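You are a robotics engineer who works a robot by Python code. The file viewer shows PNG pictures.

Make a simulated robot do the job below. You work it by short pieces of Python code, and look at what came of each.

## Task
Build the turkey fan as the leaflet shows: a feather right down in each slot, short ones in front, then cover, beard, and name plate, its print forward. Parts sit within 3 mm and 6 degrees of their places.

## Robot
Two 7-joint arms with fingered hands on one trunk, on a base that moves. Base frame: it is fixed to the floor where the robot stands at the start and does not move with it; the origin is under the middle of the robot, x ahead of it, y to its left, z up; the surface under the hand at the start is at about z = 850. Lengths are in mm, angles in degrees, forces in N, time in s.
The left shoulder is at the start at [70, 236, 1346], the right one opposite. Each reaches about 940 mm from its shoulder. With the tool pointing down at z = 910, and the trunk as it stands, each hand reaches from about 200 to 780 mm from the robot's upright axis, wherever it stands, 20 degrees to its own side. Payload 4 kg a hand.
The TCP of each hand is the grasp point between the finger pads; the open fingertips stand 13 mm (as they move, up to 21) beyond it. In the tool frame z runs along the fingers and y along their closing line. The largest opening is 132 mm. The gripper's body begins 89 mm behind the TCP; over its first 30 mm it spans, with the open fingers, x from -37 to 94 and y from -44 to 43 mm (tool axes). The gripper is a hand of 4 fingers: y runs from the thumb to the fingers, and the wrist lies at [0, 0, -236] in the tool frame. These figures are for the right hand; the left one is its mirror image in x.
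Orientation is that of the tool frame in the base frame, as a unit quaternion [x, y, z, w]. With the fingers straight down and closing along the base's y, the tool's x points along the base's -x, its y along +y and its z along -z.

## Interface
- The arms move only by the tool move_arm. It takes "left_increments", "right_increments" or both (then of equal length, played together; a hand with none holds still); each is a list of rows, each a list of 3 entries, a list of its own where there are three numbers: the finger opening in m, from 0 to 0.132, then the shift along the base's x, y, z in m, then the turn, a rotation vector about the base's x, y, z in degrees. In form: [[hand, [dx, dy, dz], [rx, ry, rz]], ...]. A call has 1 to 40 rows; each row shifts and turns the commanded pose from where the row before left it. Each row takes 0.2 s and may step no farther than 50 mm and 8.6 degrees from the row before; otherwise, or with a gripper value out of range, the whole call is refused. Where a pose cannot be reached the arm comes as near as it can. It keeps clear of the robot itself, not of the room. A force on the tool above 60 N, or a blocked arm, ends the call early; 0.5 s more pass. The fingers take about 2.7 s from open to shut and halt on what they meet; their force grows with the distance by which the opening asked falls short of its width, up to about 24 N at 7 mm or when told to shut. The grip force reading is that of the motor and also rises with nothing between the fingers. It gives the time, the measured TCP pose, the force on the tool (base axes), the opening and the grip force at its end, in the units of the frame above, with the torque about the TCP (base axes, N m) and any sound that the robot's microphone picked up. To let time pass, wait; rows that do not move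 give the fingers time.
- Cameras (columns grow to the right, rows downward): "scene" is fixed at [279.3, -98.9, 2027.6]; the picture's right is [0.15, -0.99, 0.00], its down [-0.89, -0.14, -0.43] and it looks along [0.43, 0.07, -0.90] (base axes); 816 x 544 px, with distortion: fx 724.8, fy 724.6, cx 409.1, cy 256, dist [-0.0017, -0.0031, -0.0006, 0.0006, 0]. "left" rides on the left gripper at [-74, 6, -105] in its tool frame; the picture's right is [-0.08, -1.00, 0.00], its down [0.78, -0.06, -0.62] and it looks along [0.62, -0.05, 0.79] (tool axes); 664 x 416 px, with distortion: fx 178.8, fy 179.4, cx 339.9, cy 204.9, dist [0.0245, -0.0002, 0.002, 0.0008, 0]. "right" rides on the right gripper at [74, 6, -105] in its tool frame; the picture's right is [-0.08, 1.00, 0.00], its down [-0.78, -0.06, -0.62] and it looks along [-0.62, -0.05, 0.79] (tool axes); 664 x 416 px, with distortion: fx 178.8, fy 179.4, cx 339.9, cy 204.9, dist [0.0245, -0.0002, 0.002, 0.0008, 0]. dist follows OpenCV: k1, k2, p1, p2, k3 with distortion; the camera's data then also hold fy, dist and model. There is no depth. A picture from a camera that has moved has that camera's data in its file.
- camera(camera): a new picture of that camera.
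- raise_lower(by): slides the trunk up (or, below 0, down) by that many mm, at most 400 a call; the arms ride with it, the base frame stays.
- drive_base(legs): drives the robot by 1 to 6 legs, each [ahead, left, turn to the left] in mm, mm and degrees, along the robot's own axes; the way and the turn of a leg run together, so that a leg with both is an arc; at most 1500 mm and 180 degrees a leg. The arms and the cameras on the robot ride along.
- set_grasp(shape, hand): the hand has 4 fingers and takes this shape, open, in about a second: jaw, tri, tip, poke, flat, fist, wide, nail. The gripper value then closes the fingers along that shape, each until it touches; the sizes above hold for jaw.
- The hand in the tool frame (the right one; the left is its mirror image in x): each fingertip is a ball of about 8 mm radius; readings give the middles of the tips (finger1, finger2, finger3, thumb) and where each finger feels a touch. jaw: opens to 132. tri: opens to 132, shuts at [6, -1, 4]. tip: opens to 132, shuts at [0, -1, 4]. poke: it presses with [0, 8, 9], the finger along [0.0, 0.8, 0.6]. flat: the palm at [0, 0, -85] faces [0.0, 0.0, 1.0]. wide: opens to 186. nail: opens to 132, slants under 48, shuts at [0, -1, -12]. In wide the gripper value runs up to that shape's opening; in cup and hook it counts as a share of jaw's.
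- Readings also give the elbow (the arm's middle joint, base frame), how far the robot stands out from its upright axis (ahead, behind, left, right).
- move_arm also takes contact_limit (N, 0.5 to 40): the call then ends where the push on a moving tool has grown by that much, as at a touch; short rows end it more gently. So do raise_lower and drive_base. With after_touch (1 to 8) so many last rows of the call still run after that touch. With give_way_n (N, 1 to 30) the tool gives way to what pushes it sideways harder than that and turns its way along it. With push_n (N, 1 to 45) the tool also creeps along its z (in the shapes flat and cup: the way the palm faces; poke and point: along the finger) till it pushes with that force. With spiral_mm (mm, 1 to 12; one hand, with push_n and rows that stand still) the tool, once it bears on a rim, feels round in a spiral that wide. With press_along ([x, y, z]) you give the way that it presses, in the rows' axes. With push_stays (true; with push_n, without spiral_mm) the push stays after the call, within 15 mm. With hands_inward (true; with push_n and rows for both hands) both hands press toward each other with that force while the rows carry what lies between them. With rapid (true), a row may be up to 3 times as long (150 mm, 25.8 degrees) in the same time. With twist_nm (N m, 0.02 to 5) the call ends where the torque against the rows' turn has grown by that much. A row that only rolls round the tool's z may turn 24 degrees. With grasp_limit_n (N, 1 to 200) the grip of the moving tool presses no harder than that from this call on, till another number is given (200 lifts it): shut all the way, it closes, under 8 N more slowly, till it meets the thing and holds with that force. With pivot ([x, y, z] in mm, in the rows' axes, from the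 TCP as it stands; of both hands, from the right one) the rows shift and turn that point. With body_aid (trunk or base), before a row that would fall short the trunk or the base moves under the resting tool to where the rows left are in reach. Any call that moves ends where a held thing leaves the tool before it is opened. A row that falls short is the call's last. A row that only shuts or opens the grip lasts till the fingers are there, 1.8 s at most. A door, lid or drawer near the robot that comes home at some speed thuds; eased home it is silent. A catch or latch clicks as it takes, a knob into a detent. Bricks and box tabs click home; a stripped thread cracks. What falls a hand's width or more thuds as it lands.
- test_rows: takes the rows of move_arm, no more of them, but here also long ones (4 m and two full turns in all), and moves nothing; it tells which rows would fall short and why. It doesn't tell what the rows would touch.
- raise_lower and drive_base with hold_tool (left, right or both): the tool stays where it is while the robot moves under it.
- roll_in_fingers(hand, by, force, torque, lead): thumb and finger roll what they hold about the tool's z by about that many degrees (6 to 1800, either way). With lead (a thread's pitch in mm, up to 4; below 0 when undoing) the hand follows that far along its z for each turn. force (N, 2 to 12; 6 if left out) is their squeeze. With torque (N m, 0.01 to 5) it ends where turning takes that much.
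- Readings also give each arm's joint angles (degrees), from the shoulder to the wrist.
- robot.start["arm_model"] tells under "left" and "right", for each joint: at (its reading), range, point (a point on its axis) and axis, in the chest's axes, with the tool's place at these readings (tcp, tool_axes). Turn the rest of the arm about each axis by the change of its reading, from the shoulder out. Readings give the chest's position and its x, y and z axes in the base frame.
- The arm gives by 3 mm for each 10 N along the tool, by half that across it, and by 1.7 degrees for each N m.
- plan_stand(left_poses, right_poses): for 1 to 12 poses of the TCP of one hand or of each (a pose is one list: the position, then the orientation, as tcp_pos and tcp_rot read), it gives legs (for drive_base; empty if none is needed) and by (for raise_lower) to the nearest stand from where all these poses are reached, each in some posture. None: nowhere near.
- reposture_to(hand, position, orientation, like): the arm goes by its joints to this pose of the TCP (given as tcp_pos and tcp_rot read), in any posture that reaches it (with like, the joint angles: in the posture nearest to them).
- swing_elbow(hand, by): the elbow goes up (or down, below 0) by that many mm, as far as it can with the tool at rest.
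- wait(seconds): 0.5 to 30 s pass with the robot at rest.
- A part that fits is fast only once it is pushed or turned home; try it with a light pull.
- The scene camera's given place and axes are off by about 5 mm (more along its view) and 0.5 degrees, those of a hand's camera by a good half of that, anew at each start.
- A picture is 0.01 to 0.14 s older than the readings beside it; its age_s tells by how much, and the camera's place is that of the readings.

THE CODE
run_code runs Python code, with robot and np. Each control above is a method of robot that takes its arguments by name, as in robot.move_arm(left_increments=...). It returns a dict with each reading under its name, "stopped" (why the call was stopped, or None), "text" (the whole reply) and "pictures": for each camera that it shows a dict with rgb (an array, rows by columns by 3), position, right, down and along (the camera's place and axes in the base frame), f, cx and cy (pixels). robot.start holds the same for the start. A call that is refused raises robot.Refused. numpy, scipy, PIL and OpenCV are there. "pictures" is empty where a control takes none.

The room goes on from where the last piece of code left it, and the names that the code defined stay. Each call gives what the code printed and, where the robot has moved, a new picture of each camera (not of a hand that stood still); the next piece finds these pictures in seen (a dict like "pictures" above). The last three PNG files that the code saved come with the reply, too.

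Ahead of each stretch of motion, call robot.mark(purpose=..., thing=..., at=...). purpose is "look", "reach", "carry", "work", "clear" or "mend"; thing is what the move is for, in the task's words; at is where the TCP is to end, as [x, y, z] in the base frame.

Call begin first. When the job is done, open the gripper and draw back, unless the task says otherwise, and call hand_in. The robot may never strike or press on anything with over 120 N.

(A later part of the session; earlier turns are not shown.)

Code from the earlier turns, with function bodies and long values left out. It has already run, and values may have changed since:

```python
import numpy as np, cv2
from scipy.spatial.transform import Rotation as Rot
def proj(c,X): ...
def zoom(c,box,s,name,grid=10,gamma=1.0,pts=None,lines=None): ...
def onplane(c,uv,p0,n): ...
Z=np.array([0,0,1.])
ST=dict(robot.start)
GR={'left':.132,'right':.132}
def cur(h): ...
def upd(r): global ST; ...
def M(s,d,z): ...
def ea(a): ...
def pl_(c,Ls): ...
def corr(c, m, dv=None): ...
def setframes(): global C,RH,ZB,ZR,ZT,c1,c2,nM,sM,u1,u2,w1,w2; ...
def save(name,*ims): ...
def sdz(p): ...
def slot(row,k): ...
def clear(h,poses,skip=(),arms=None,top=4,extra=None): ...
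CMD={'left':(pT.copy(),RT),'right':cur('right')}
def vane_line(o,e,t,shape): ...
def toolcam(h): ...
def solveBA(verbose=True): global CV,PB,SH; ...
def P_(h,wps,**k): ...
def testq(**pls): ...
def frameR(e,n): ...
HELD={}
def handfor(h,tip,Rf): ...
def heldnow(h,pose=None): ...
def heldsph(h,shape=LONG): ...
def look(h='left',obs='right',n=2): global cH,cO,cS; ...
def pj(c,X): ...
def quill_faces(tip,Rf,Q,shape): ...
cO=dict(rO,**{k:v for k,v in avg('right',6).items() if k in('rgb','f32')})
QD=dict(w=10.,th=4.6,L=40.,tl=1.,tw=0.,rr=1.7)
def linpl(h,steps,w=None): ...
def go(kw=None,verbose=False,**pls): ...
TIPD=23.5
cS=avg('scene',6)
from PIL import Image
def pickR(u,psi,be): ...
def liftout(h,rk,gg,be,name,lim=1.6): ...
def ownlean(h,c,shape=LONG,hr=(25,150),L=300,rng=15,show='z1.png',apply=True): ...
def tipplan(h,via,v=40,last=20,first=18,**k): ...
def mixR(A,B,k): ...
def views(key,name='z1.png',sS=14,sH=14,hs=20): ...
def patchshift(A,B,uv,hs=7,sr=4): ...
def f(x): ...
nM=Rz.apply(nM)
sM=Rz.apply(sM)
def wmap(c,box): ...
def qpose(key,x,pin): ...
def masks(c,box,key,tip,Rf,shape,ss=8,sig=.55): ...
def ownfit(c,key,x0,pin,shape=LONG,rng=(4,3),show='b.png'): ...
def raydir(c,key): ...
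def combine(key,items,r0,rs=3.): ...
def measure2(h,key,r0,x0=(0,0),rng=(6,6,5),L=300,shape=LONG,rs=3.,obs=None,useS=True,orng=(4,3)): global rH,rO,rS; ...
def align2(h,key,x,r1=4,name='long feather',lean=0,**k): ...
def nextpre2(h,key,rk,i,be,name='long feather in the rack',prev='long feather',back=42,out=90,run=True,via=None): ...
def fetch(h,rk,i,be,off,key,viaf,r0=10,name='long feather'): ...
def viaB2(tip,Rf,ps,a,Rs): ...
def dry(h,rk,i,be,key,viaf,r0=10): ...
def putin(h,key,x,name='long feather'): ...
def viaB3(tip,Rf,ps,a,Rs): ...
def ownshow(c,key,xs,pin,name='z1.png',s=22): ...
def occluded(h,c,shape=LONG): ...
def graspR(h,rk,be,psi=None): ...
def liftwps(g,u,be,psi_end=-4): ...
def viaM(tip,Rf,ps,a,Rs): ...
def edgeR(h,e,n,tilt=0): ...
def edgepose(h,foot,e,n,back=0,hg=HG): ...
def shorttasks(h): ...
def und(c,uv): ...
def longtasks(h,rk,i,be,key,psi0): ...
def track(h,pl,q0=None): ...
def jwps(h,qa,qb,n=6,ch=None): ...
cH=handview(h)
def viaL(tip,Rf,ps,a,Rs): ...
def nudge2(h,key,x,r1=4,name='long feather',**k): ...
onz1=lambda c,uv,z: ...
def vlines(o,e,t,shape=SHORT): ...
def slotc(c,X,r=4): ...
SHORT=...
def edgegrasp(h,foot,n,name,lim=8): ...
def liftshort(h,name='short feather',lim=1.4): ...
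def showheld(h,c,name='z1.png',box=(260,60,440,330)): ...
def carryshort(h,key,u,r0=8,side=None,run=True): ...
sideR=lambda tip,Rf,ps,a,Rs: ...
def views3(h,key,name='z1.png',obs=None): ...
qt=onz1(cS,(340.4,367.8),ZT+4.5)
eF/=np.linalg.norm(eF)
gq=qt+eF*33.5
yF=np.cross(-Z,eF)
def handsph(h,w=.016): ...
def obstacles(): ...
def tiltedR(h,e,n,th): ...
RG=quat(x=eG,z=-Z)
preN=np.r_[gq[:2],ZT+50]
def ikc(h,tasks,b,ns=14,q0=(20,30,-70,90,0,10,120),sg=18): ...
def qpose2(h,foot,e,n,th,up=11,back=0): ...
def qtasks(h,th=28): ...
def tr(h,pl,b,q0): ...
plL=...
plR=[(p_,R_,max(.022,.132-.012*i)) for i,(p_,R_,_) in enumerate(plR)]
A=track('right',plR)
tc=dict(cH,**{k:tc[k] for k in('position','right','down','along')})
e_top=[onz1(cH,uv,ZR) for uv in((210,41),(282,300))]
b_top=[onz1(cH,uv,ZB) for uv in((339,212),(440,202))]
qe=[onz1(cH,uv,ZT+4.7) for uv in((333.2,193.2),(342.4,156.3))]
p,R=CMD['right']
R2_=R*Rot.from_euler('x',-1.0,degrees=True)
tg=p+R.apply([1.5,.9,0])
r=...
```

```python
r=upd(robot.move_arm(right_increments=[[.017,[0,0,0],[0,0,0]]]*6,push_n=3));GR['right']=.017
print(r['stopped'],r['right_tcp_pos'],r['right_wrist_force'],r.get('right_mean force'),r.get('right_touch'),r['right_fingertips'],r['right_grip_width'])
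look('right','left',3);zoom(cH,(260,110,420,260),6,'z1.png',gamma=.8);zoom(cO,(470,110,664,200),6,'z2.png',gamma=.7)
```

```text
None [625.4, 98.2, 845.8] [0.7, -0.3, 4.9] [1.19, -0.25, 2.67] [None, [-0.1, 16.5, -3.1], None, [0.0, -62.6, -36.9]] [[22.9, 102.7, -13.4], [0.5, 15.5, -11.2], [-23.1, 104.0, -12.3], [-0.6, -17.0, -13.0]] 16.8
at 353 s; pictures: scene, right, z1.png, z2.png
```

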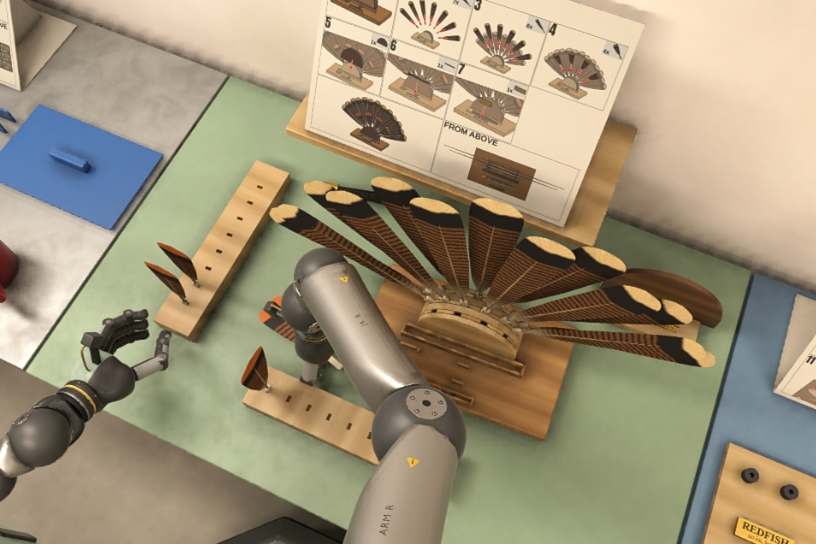

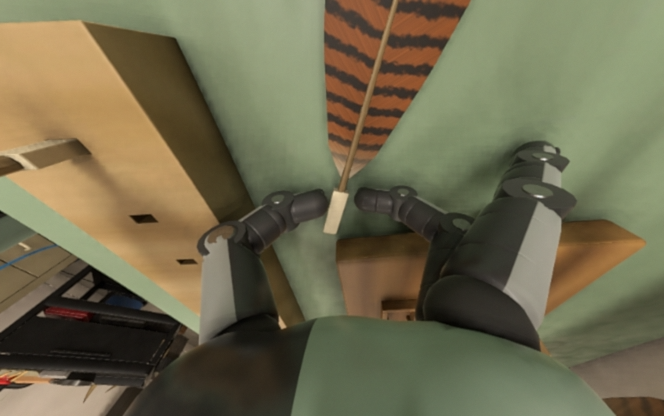

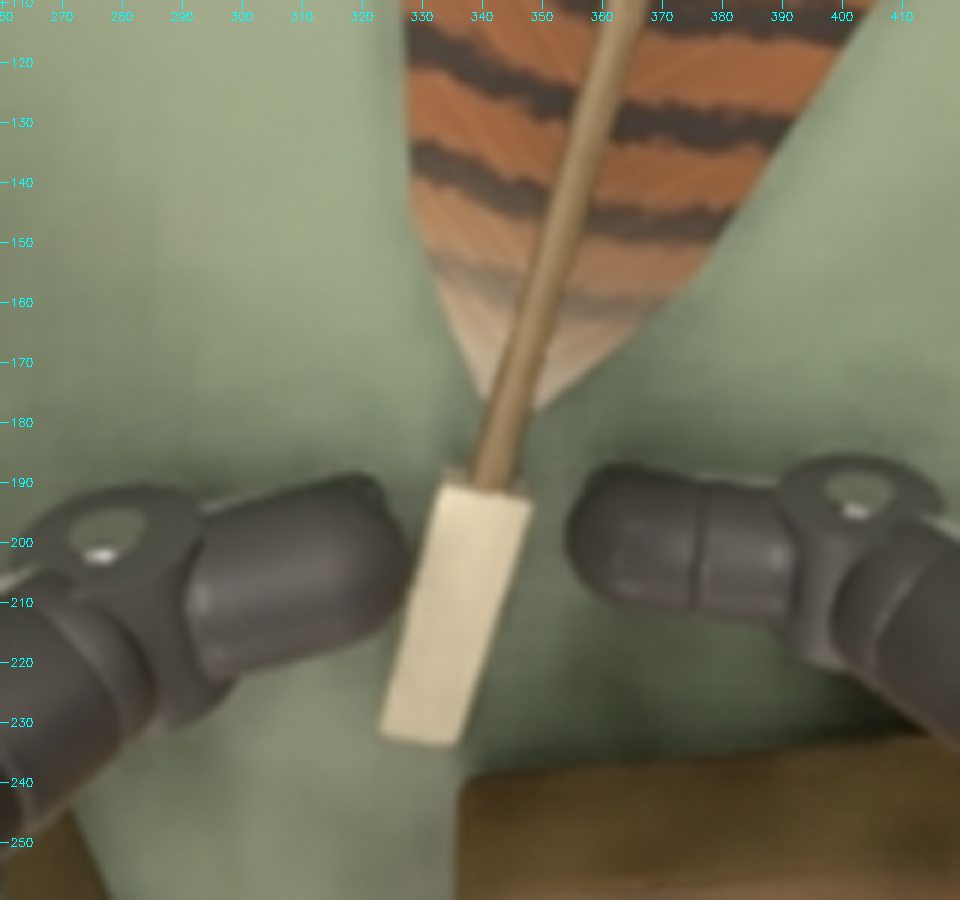

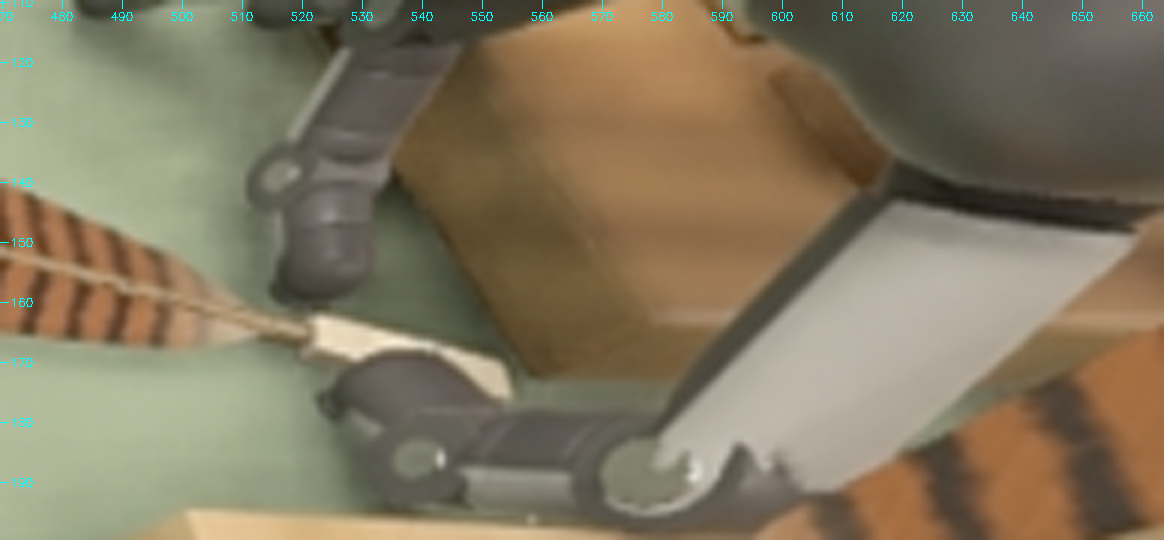

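```python
r=upd(robot.move_arm(right_increments=[[0.,[0,0,0],[0,0,0]]]*2,push_n=3,grasp_limit_n=5));GR['right']=0.
print(r['stopped'],r['clock'],r['right_tcp_pos'],r['right_wrist_force'],r.get('right_touch'),r['right_fingertips'],r['right_grip_width'],r['right_gripper_force'])
CMD['right']=cur('right')
look('right','left',2);zoom(cH,(260,110,420,260),6,'z1.png',gamma=.8);zoom(cO,(470,110,664,200),6,'z2.png',gamma=.7)
```

```text
None 354.2 [624.0, 97.5, 846.9] [1.9, 0.1, 2.1] [None, [1.3, 5.4, -7.2], None, [-1.0, -8.9, -5.8]] [[22.7, 102.1, -11.0], [-0.7, 10.4, -10.6], [-23.1, 104.0, -12.3], [0.1, -14.4, -12.8]] 6.9 4.9
at 354 s; pictures: scene, right, z1.png, z2.png
```

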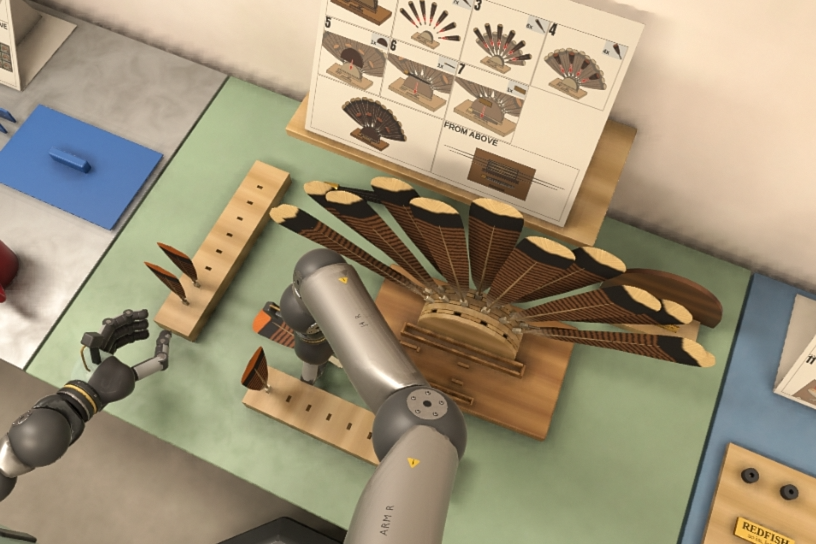

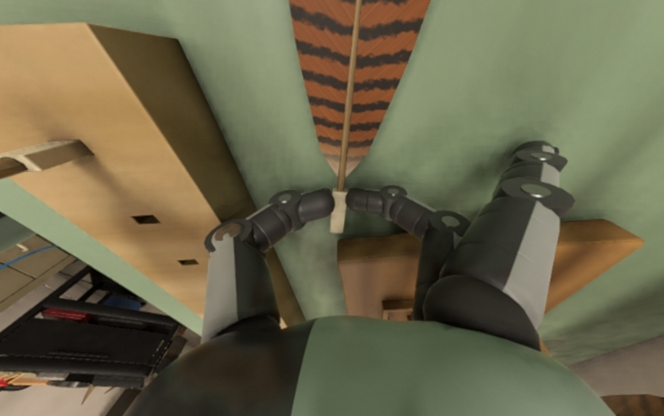

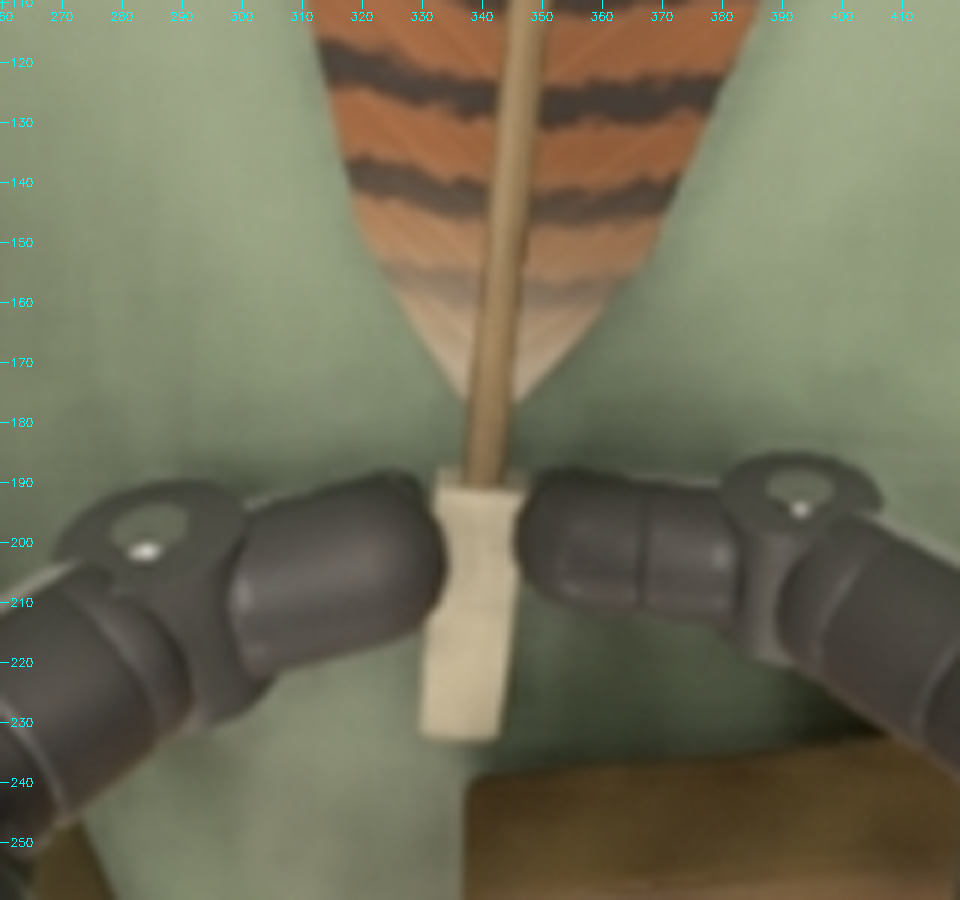

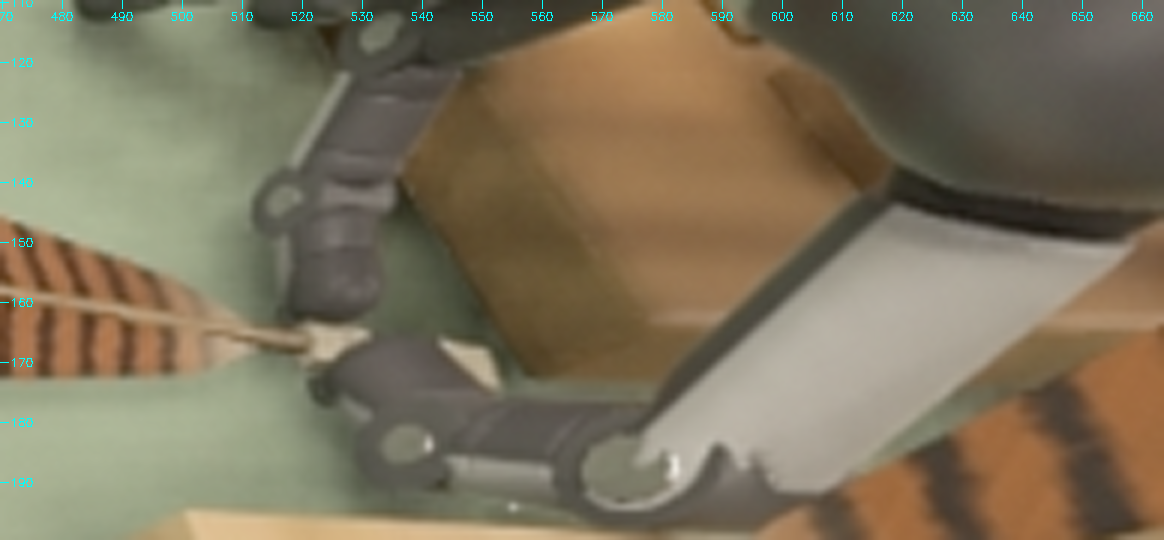

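```python
R14=cH
pl=linpl('right',[Z*4,Z*8,Z*8,Z*6]);robot.mark(purpose='mend',thing='the fallen short feather',at=pl[-1][0].tolist())
r=go(right=pl);print(r.get('right_touch'),r['right_fingertips'])
look('right','left',1);R15=cH;zoom(cH,(260,0,420,260),4,'z1.png',gamma=.8);i0=np.array(Image.open('z1.png'));zoom(R14,(260,0,420,260),4,'z1.png',gamma=.8);save('z1.png',np.array(Image.open('z1.png')),i0)
zoom(cO,(400,90,664,200),5,'z2.png',gamma=.7)
```

```text
right rows 4 err [ 0.7 -0.4 -2. ] [-0.09 -0.07 -0.25]
stopped: None clock 355.5
right pos [624.7, 97.1, 870.9] rot [0.79, 0.613, 0.002, 0.005] F [-0.3, -1.0, -0.1] w 4.9 gf 5.1 q [60.3, 0.2, -90.3, 56.8, -71.8, -25.0, 142.9] elbow [433.7, -100.1, 1268.9]
[None, [-0.4, 3.2, -3.8], None, [0.1, -7.3, -4.5]] [[22.8, 86.9, 0.1], [-0.4, 9.5, -11.3], [-22.0, 91.6, -2.9], [0.2, -13.6, -13.3]]
at 355 s; pictures: scene, right, z1.png, z2.png
```

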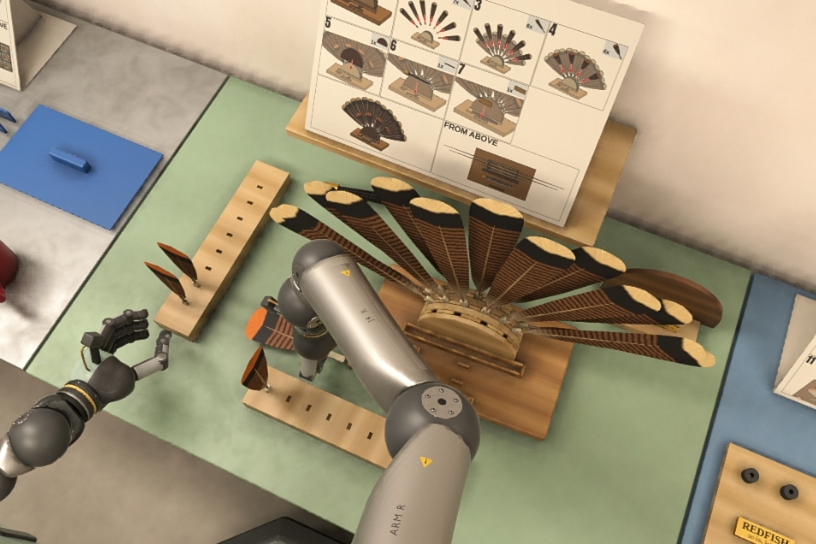

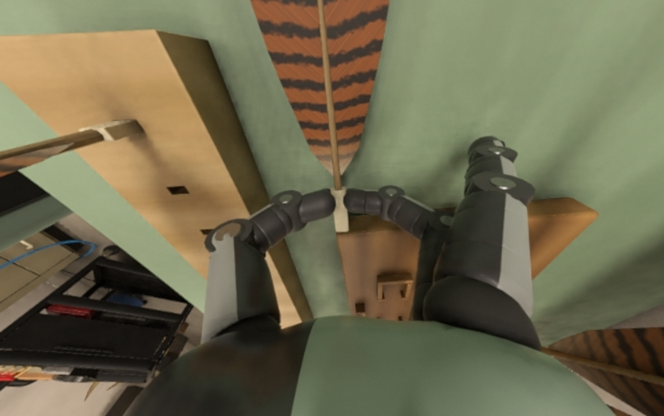

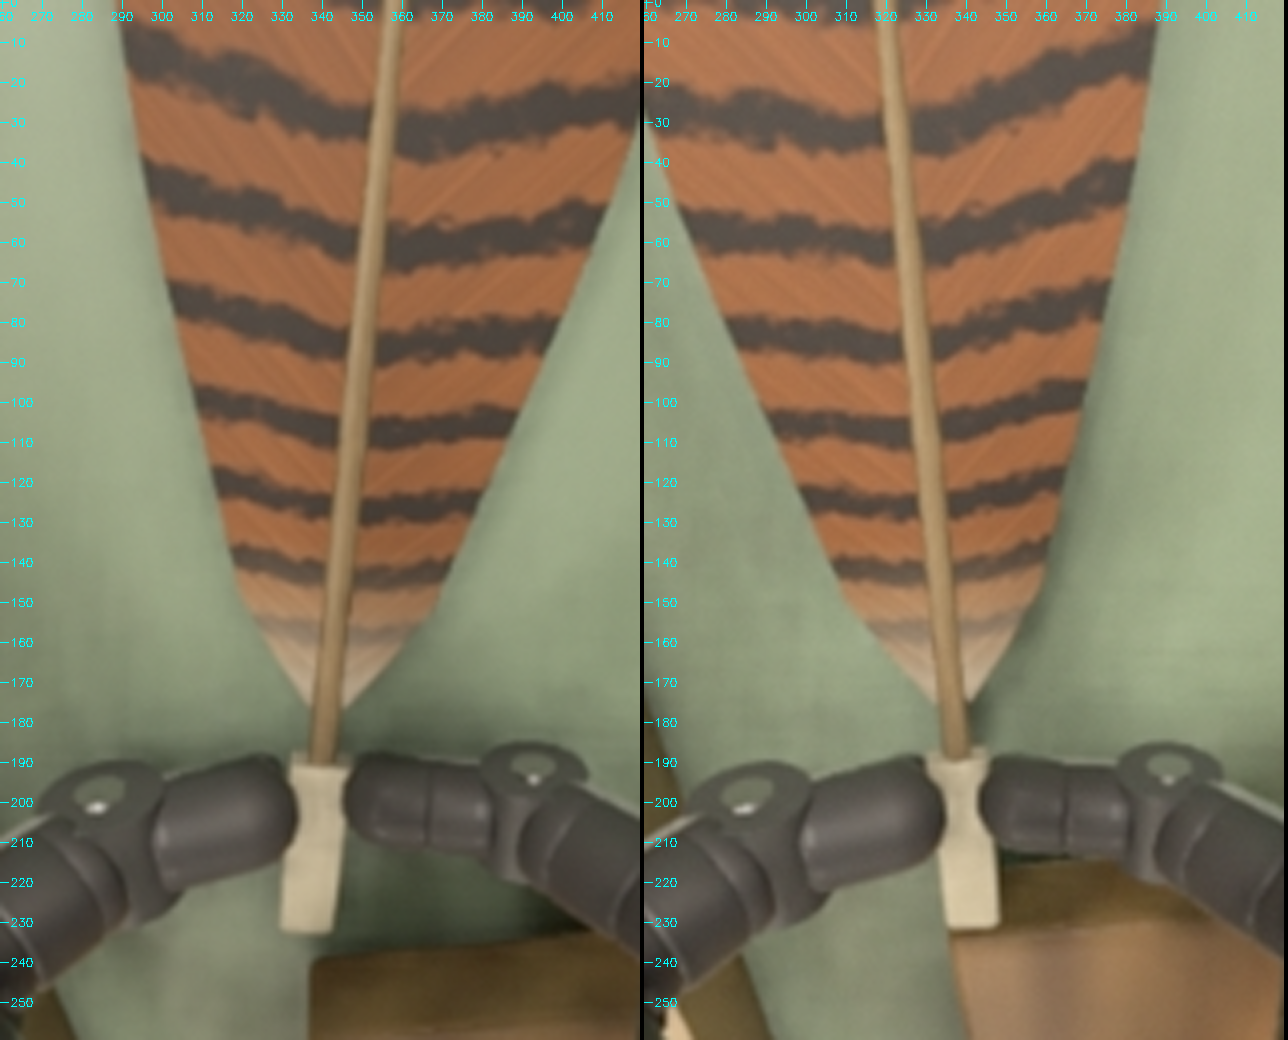

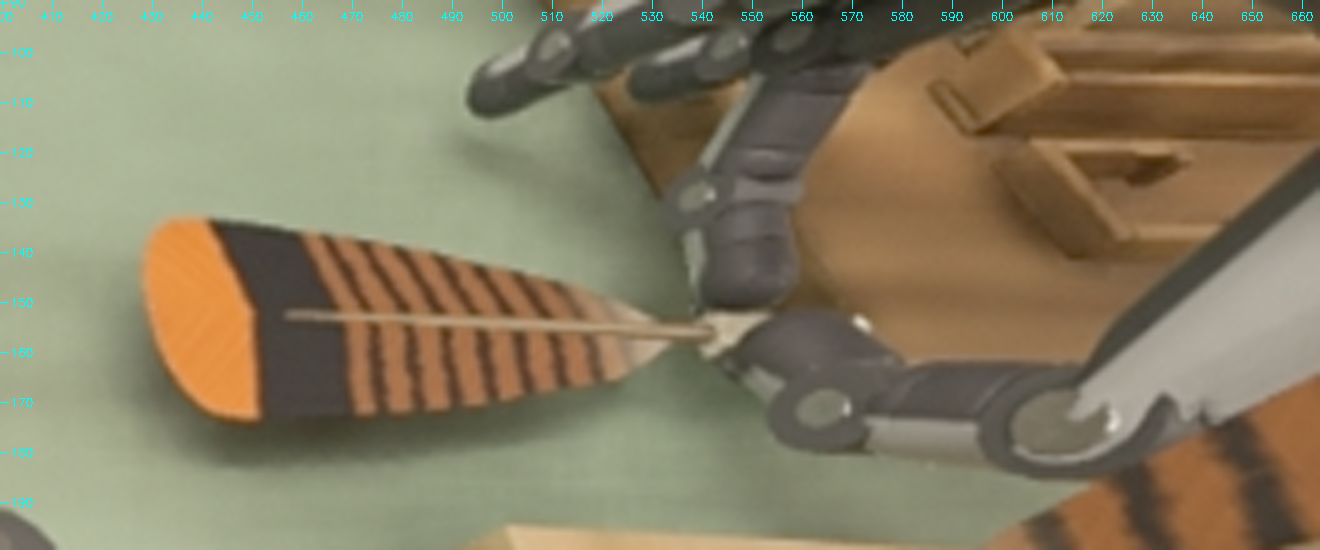

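```python
import inspect
look('right','left',4)
print(CMD['right'][0],CMD['right'][1].as_matrix().round(3),cur('right')[0])
zoom(cH,(230,20,450,300),4,'z1.png',10,gamma=.75)
zoom(cS,(200,130,640,480),2,'z2.png',20,gamma=.8)
zoom(cO,(0,0,664,416),2,'z3.png',20,gamma=.8)
```

```text
[624.   97.5 872.9] [[ 0.24  0.97  0.01]
 [ 0.97 -0.24 -0.  ]
 [-0.    0.01 -1.  ]] [624.7  97.1 870.9]
at 355 s; pictures: z1.png, z2.png, z3.png
```

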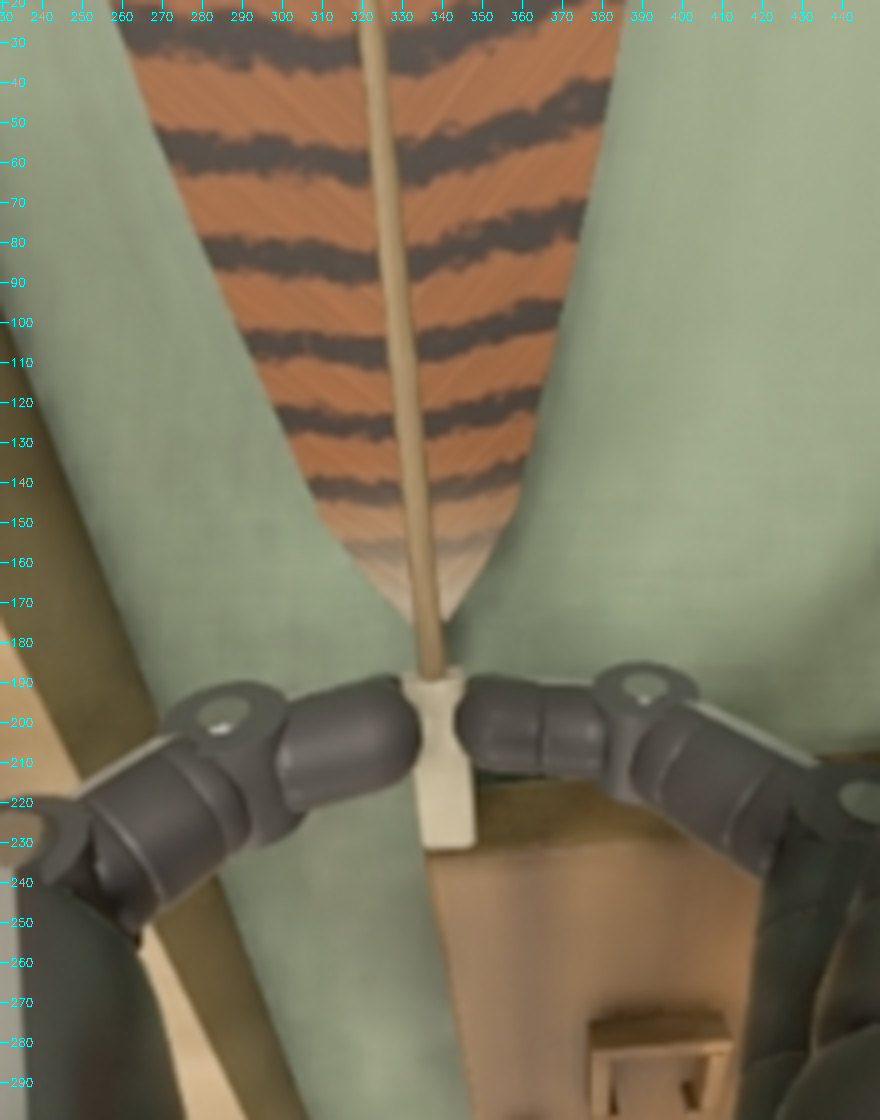

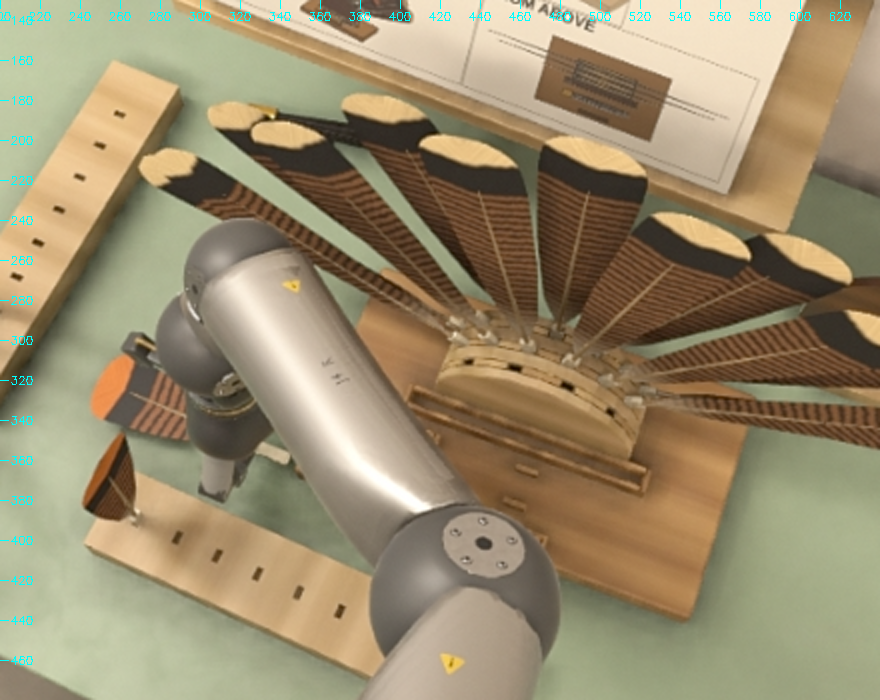

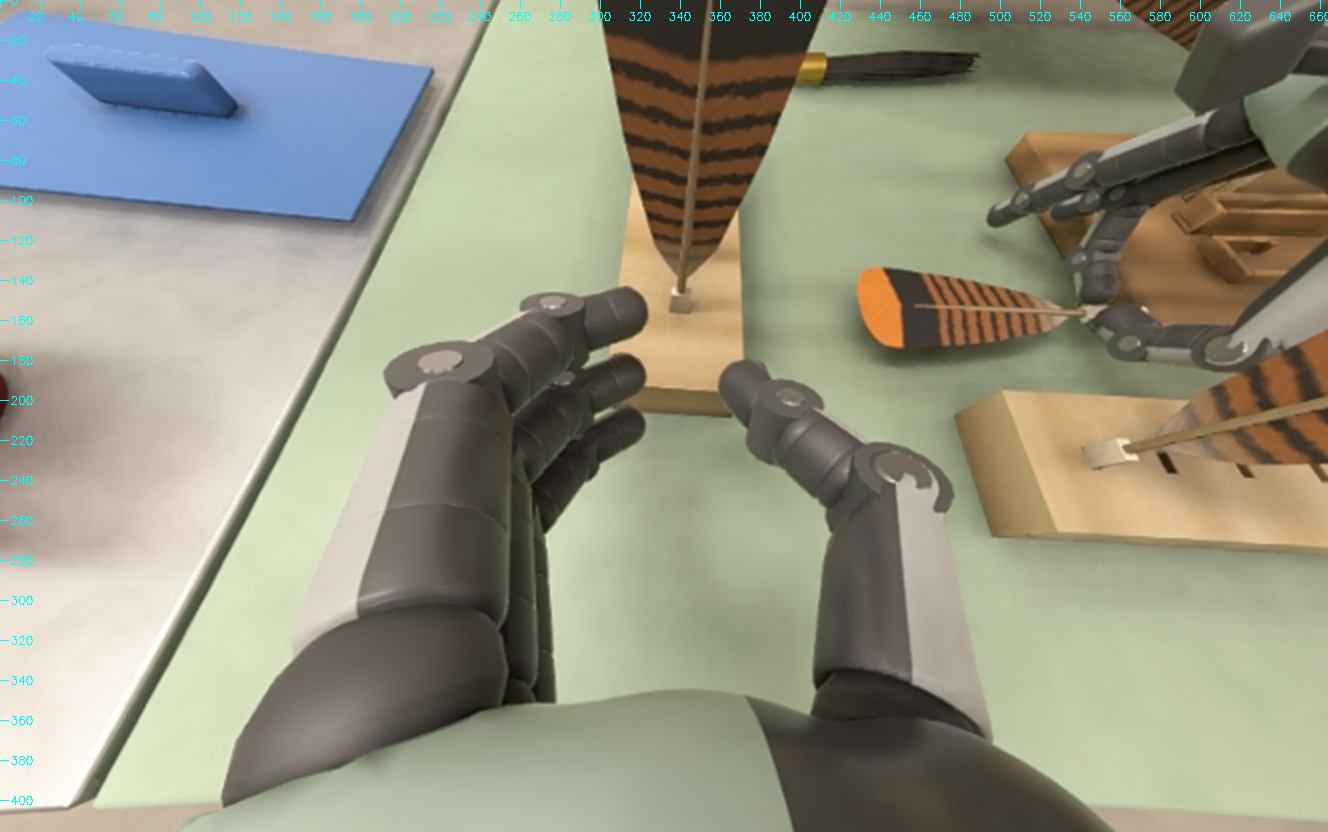

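```python
p,R=CMD['right']
HELD['right']=(np.array([-32,-2,-3.]),frameR([1,0,0],[0,0,1]))
tip,Rf=heldnow('right')
ims=[]
for c,hs,s in((cH,32,7),(cO,22,10),(cS,22,10)):
    u=proj(c,tip+Rf.apply([0,0,19]));b=(int(u[0])-hs,int(u[1])-hs,int(u[0])+hs,int(u[1])+hs);zoom(c,b,s,'z1.png',5,gamma=.75);i0=np.array(Image.open('z1.png'))
    Ls=[pj(c,f_[2]+[f_[2][0]]) for f_ in quill_faces(tip,Rf,QD,None) if f_[1]@(c['position']-f_[2][0])>0]
    zoom(c,b,s,'z1.png',0,gamma=.75,lines=Ls);ims.append(np.vstack([i0,np.array(Image.open('z1.png'))]))
save('z1.png',*ims)
showheld('right',cH,'z2.png',box=(230,0,450,260))
print({k:v for k,v in ST.items() if 'right' in k})
```

```text
{'right_tcp_pos': [624.7, 97.1, 870.9], 'right_tcp_rot': [0.79, 0.613, 0.002, 0.005], 'right_wrist_force': [-0.3, -1.0, -0.1], 'right_ft_torque': [0.02, -0.02, 0.0], 'right_grip_width': 4.9, 'right_gripper_force': 5.1, 'right_shape': 'nail', 'right_fingertips': [[22.8, 86.9, 0.1], [-0.4, 9.5, -11.3], [-22.0, 91.6, -2.9], [0.2, -13.6, -13.3]], 'right_joint angles': [60.3, 0.2, -90.3, 56.8, -71.8, -25.0, 142.9], 'right_elbow': [433.7, -100.1, 1268.9], "right joints allow a turn about the tool's z of": [90.0, -350.0], 'right_mean force': [0.25, -0.04, 3.24], 'right_touch': [None, [-0.4, 3.2, -3.8], None, [0.1, -7.3, -4.5]], 'stopped in row 23 (right hand)': 'the held thing left the tool; the commanded pose is now the measured one', 'stopped in row 15 (right hand)': "the force on the tool changed by as much as was asked; the commanded pose now lies on the row's line, as far along as the tool got", 'stopped in row 18 (right hand)': "the force on the tool changed by as much as was asked; the commanded pose now lies on the row's line, as far along as the tool got", 'stopped in row 17 (right hand)': "the force on the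 tool changed by as much as was asked; the commanded pose now lies on the row's line, as far along as the tool got", 'stopped in row 16 (right hand)': "the force on the tool changed by as much as was asked; the commanded pose now lies on the row's line, as far along as the tool got", 'stopped in row 11 (right hand)': 'the held thing left the tool; the commanded pose is now the measured one'}
at 355 s; pictures: z1.png, z2.png
```

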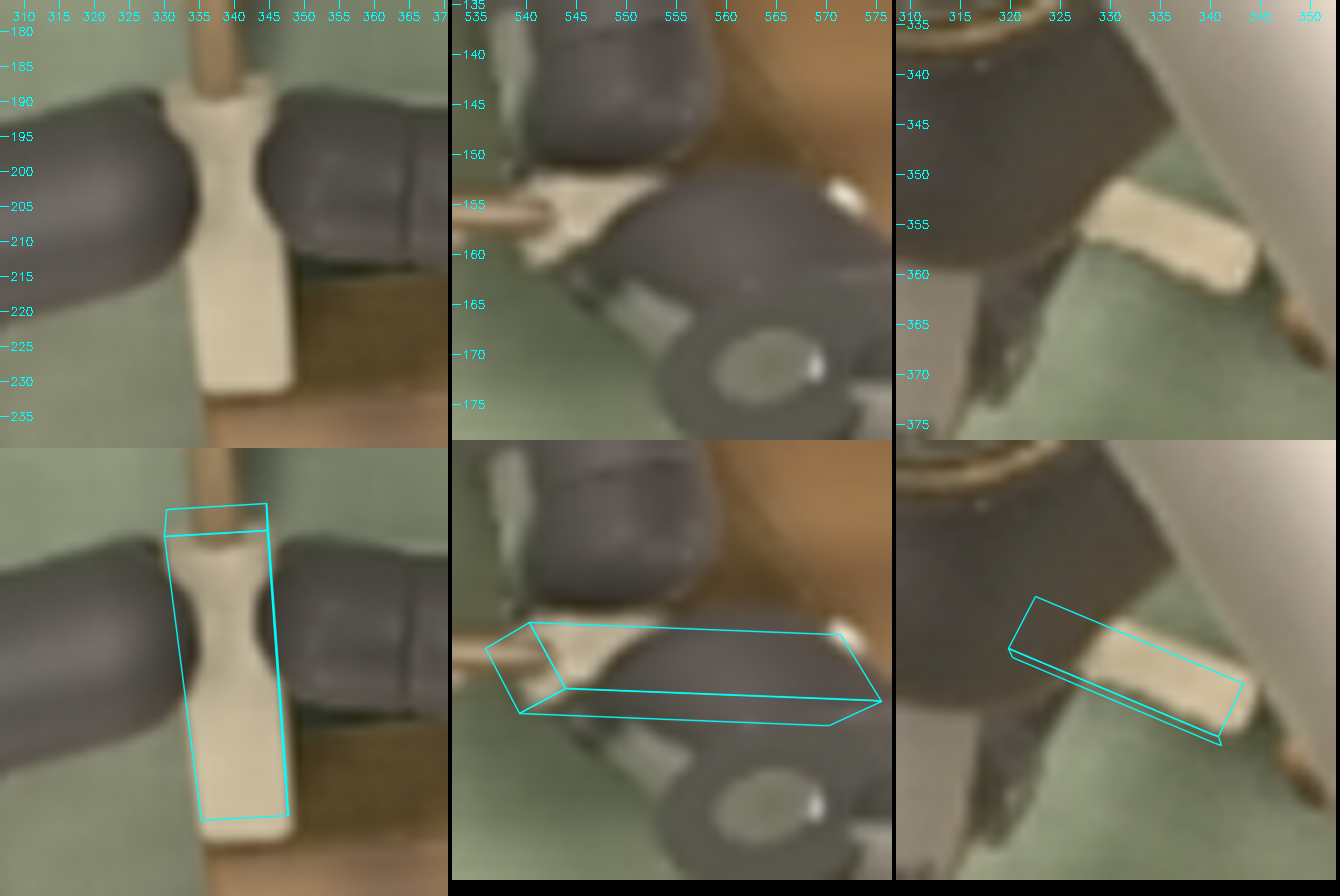

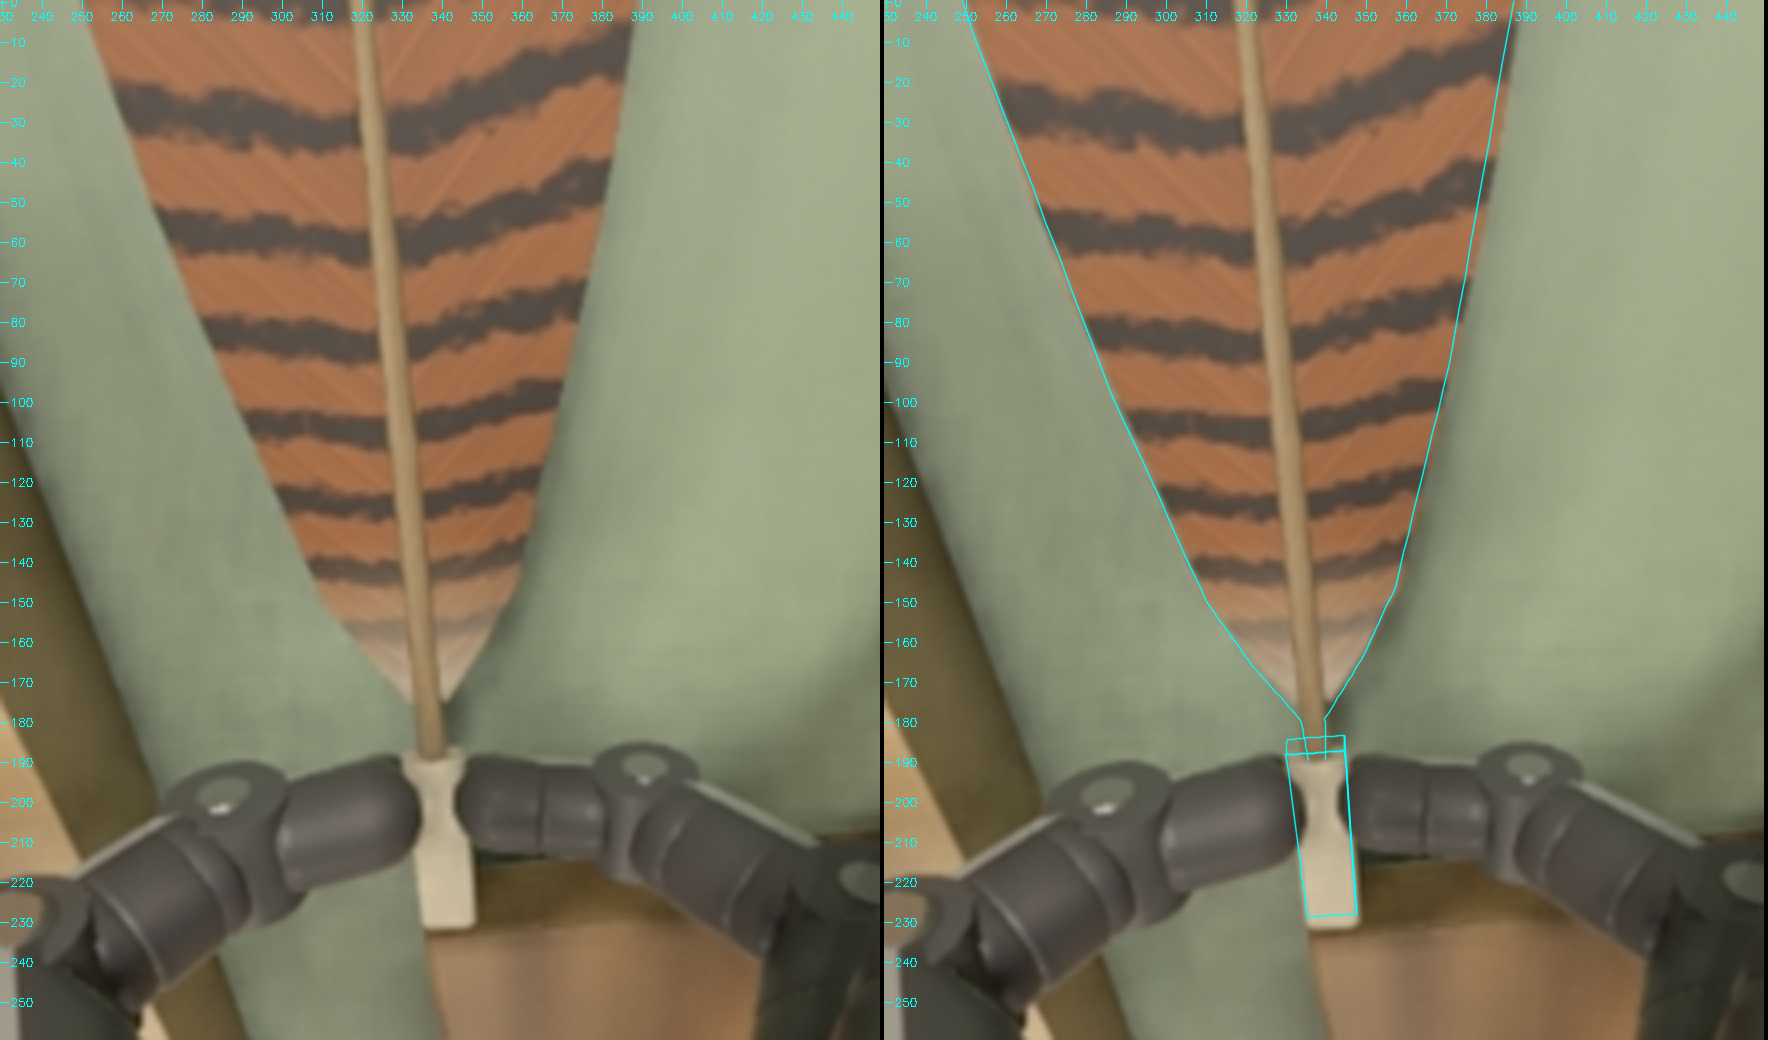

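```python
HELD['right']=(np.array([-35,-1.7,-2.7]),frameR([1,0,0],[0,0,1]))
h='right';key=('f',-.5);ps,a=slot(*key);Rs=frameR(ea(a),nM);tip,Rf=heldnow(h)
print(sdz(tip),sdz(ps),a,np.degrees((Rs*Rf.inv()).as_rotvec()))
def mixR_(A,B,t): return Rot.from_rotvec((B*A.inv()).as_rotvec()*t)*A
via=[(tip+Z*45,Rf),(M(95,-125,975),mixR_(Rf,Rs,.4)),(M(20,-115,1005),mixR_(Rf,Rs,.82)),(ps+ea(a)*26-nM*42,Rs),(ps+ea(a)*20-nM*3,Rs),(ps+ea(a)*8,Rs)]
W=[handfor(h,*x) for x in via]
pl=P_(h,W,v=[16,34,34,30,18,10],w=7,blend=[22,45,45,22,20,7],acc=1.5)
print(len(pl));A=track(h,pl);clear(h,[(p,R,.010) for p,R,_ in pl],extra=heldsph(h,SHORT),top=8,arms=A)
print(testq(right=pl))
```

```text
[ 176.38 -143.    875.65] [-21.76 -35.86 976.15] -14.809031063491197 [ 64.13 -77.62 -78.06]
27
right track margins [13, 12, 11, 10, 11, 14, 12, 12, 13, 15, 19, 23, 28, 29, 28, 28, 29, 30, 32, 34, 32, 28, 26, 28, 30, 31, 31] end q [ 10.  34. -60.  88.  52.  -7. 141.]
right clear [('m2.5', 2.1, 8, 30), ('m-0.5', 2.2, 26, 45), ('m1.5', 3.9, 10, 30), ('base', 6.6, 0, 131), ('m-1.5', 6.7, 26, 16), ('hub', 6.7, 26, 131), ('table', 8.1, 0, 45), ('m0.5', 11.7, 12, 30)]
['every row is in reach']
True
at 355 s; pictures: scene
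```

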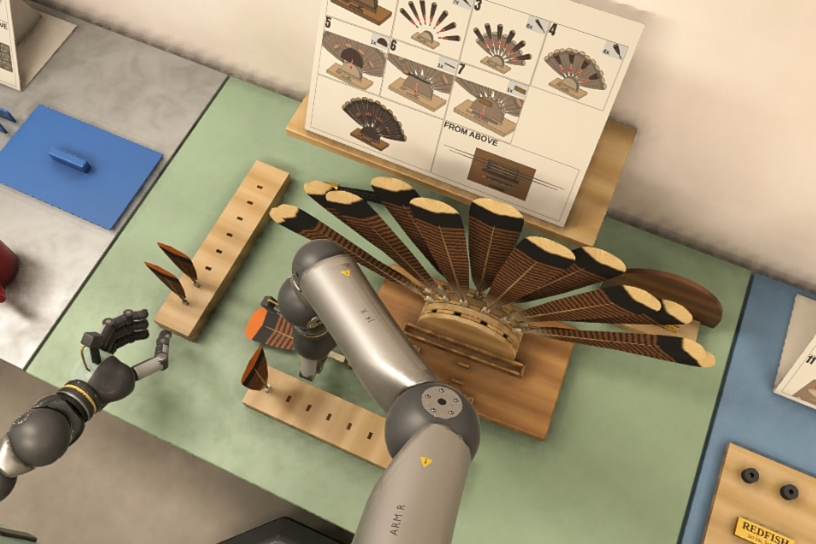

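```python
via=[(tip+Z*45,Rf),(M(95,-152,975),mixR_(Rf,Rs,.42)),(M(15,-130,1005),mixR_(Rf,Rs,.85)),(ps+ea(a)*26-nM*42,Rs),(ps+ea(a)*20-nM*3,Rs),(ps+ea(a)*8,Rs)]
W=[handfor(h,*x) for x in via]
pl=P_(h,W,v=[16,34,34,30,18,10],w=7,blend=[22,45,45,22,20,7],acc=1.5)
print(len(pl));A=track(h,pl);clear(h,[(p,R,.010) for p,R,_ in pl],extra=heldsph(h,SHORT),top=10,arms=A)
clear(h,[(p,R,.010) for p,R,_ in pl[3:-6]],extra=heldsph(h,SHORT),top=10,arms=A[3:-6])
print(testq(right=pl))
```

```text
27
right track margins [13, 12, 10, 10, 11, 13, 11, 11, 12, 15, 19, 24, 27, 26, 25, 26, 27, 28, 30, 33, 29, 26, 26, 27, 30, 31, 31] end q [ 11.  34. -60.  88.  52.  -7. 141.]
right clear [('m-0.5', 2.2, 26, 45), ('base', 6.6, 0, 131), ('m-1.5', 6.7, 26, 16), ('hub', 6.7, 26, 131), ('table', 8.1, 0, 45), ('rack2', 12.6, 0, 54), ('m-2.5', 14.7, 26, 30), ('m2.5', 16.6, 7, 30), ('b-1', 19.7, 26, 15), ('m0.5', 20.1, 26, 49)]
right clear [('m2.5', 16.6, 4, 30), ('m1.5', 24.0, 6, 30), ('b3', 31.7, 2, 30), ('hub', 33.7, 6, 0), ('rack2', 36.4, 0, 50), ('m0.5', 36.5, 9, 30), ('b2', 37.1, 5, 30), ('base', 37.4, 0, 131), ('r2_8', 39.3, 0, 63), ('table', 43.7, 0, 45)]
['every row is in reach']
True
at 355 s; pictures: scene
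```

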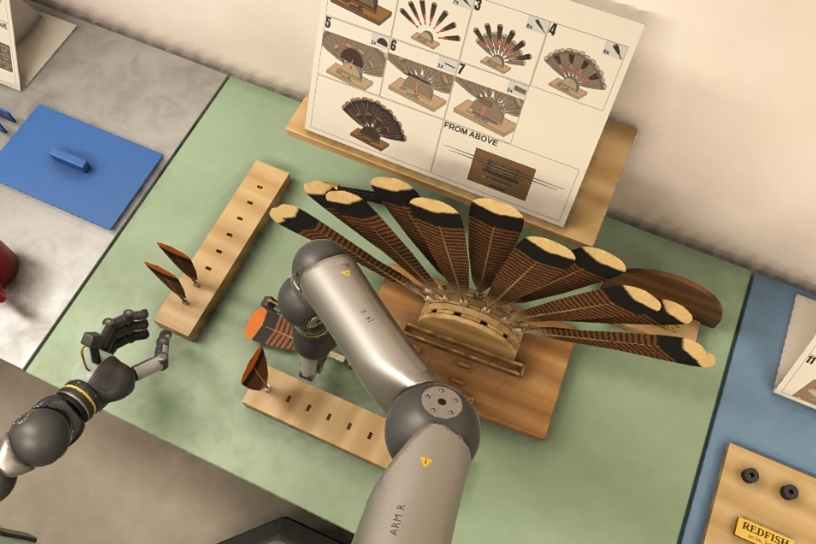

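```python
robot.mark(purpose='mend',thing='fallen short feather, up and over its front-row slot',at=pl[-1][0].tolist())
r=go(right=pl)
print(r['right_touch'],r['right_fingertips'],r['right_grip_width'])
look('right',None,3);views3('right',key,'z1.png');showheld('right',cH,'z2.png',box=(230,0,450,300))
```

```text
right rows 26 err [ 0.42  0.62 -1.58] [ 0.24  0.07 -0.1 ]
stopped: None clock 361.2
right pos [677.8, -164.4, 1015.7] rot [0.688, -0.166, 0.706, -0.018] F [-0.6, 1.0, -0.4] w 1.9 gf 4.8 q [19.2, 36.7, -74.7, 87.1, 60.8, -12.7, 146.3] elbow [190.6, -260.0, 1165.8]
[None, [0.5, 4.6, -3.4], None, [-0.3, -6.5, -4.0]] [[23.1, 86.0, 1.2], [0.3, 9.3, -9.6], [-23.3, 84.3, 0.4], [-0.4, -11.6, -13.0]] 1.9
at 361 s; pictures: scene, right, z1.png, z2.png
```

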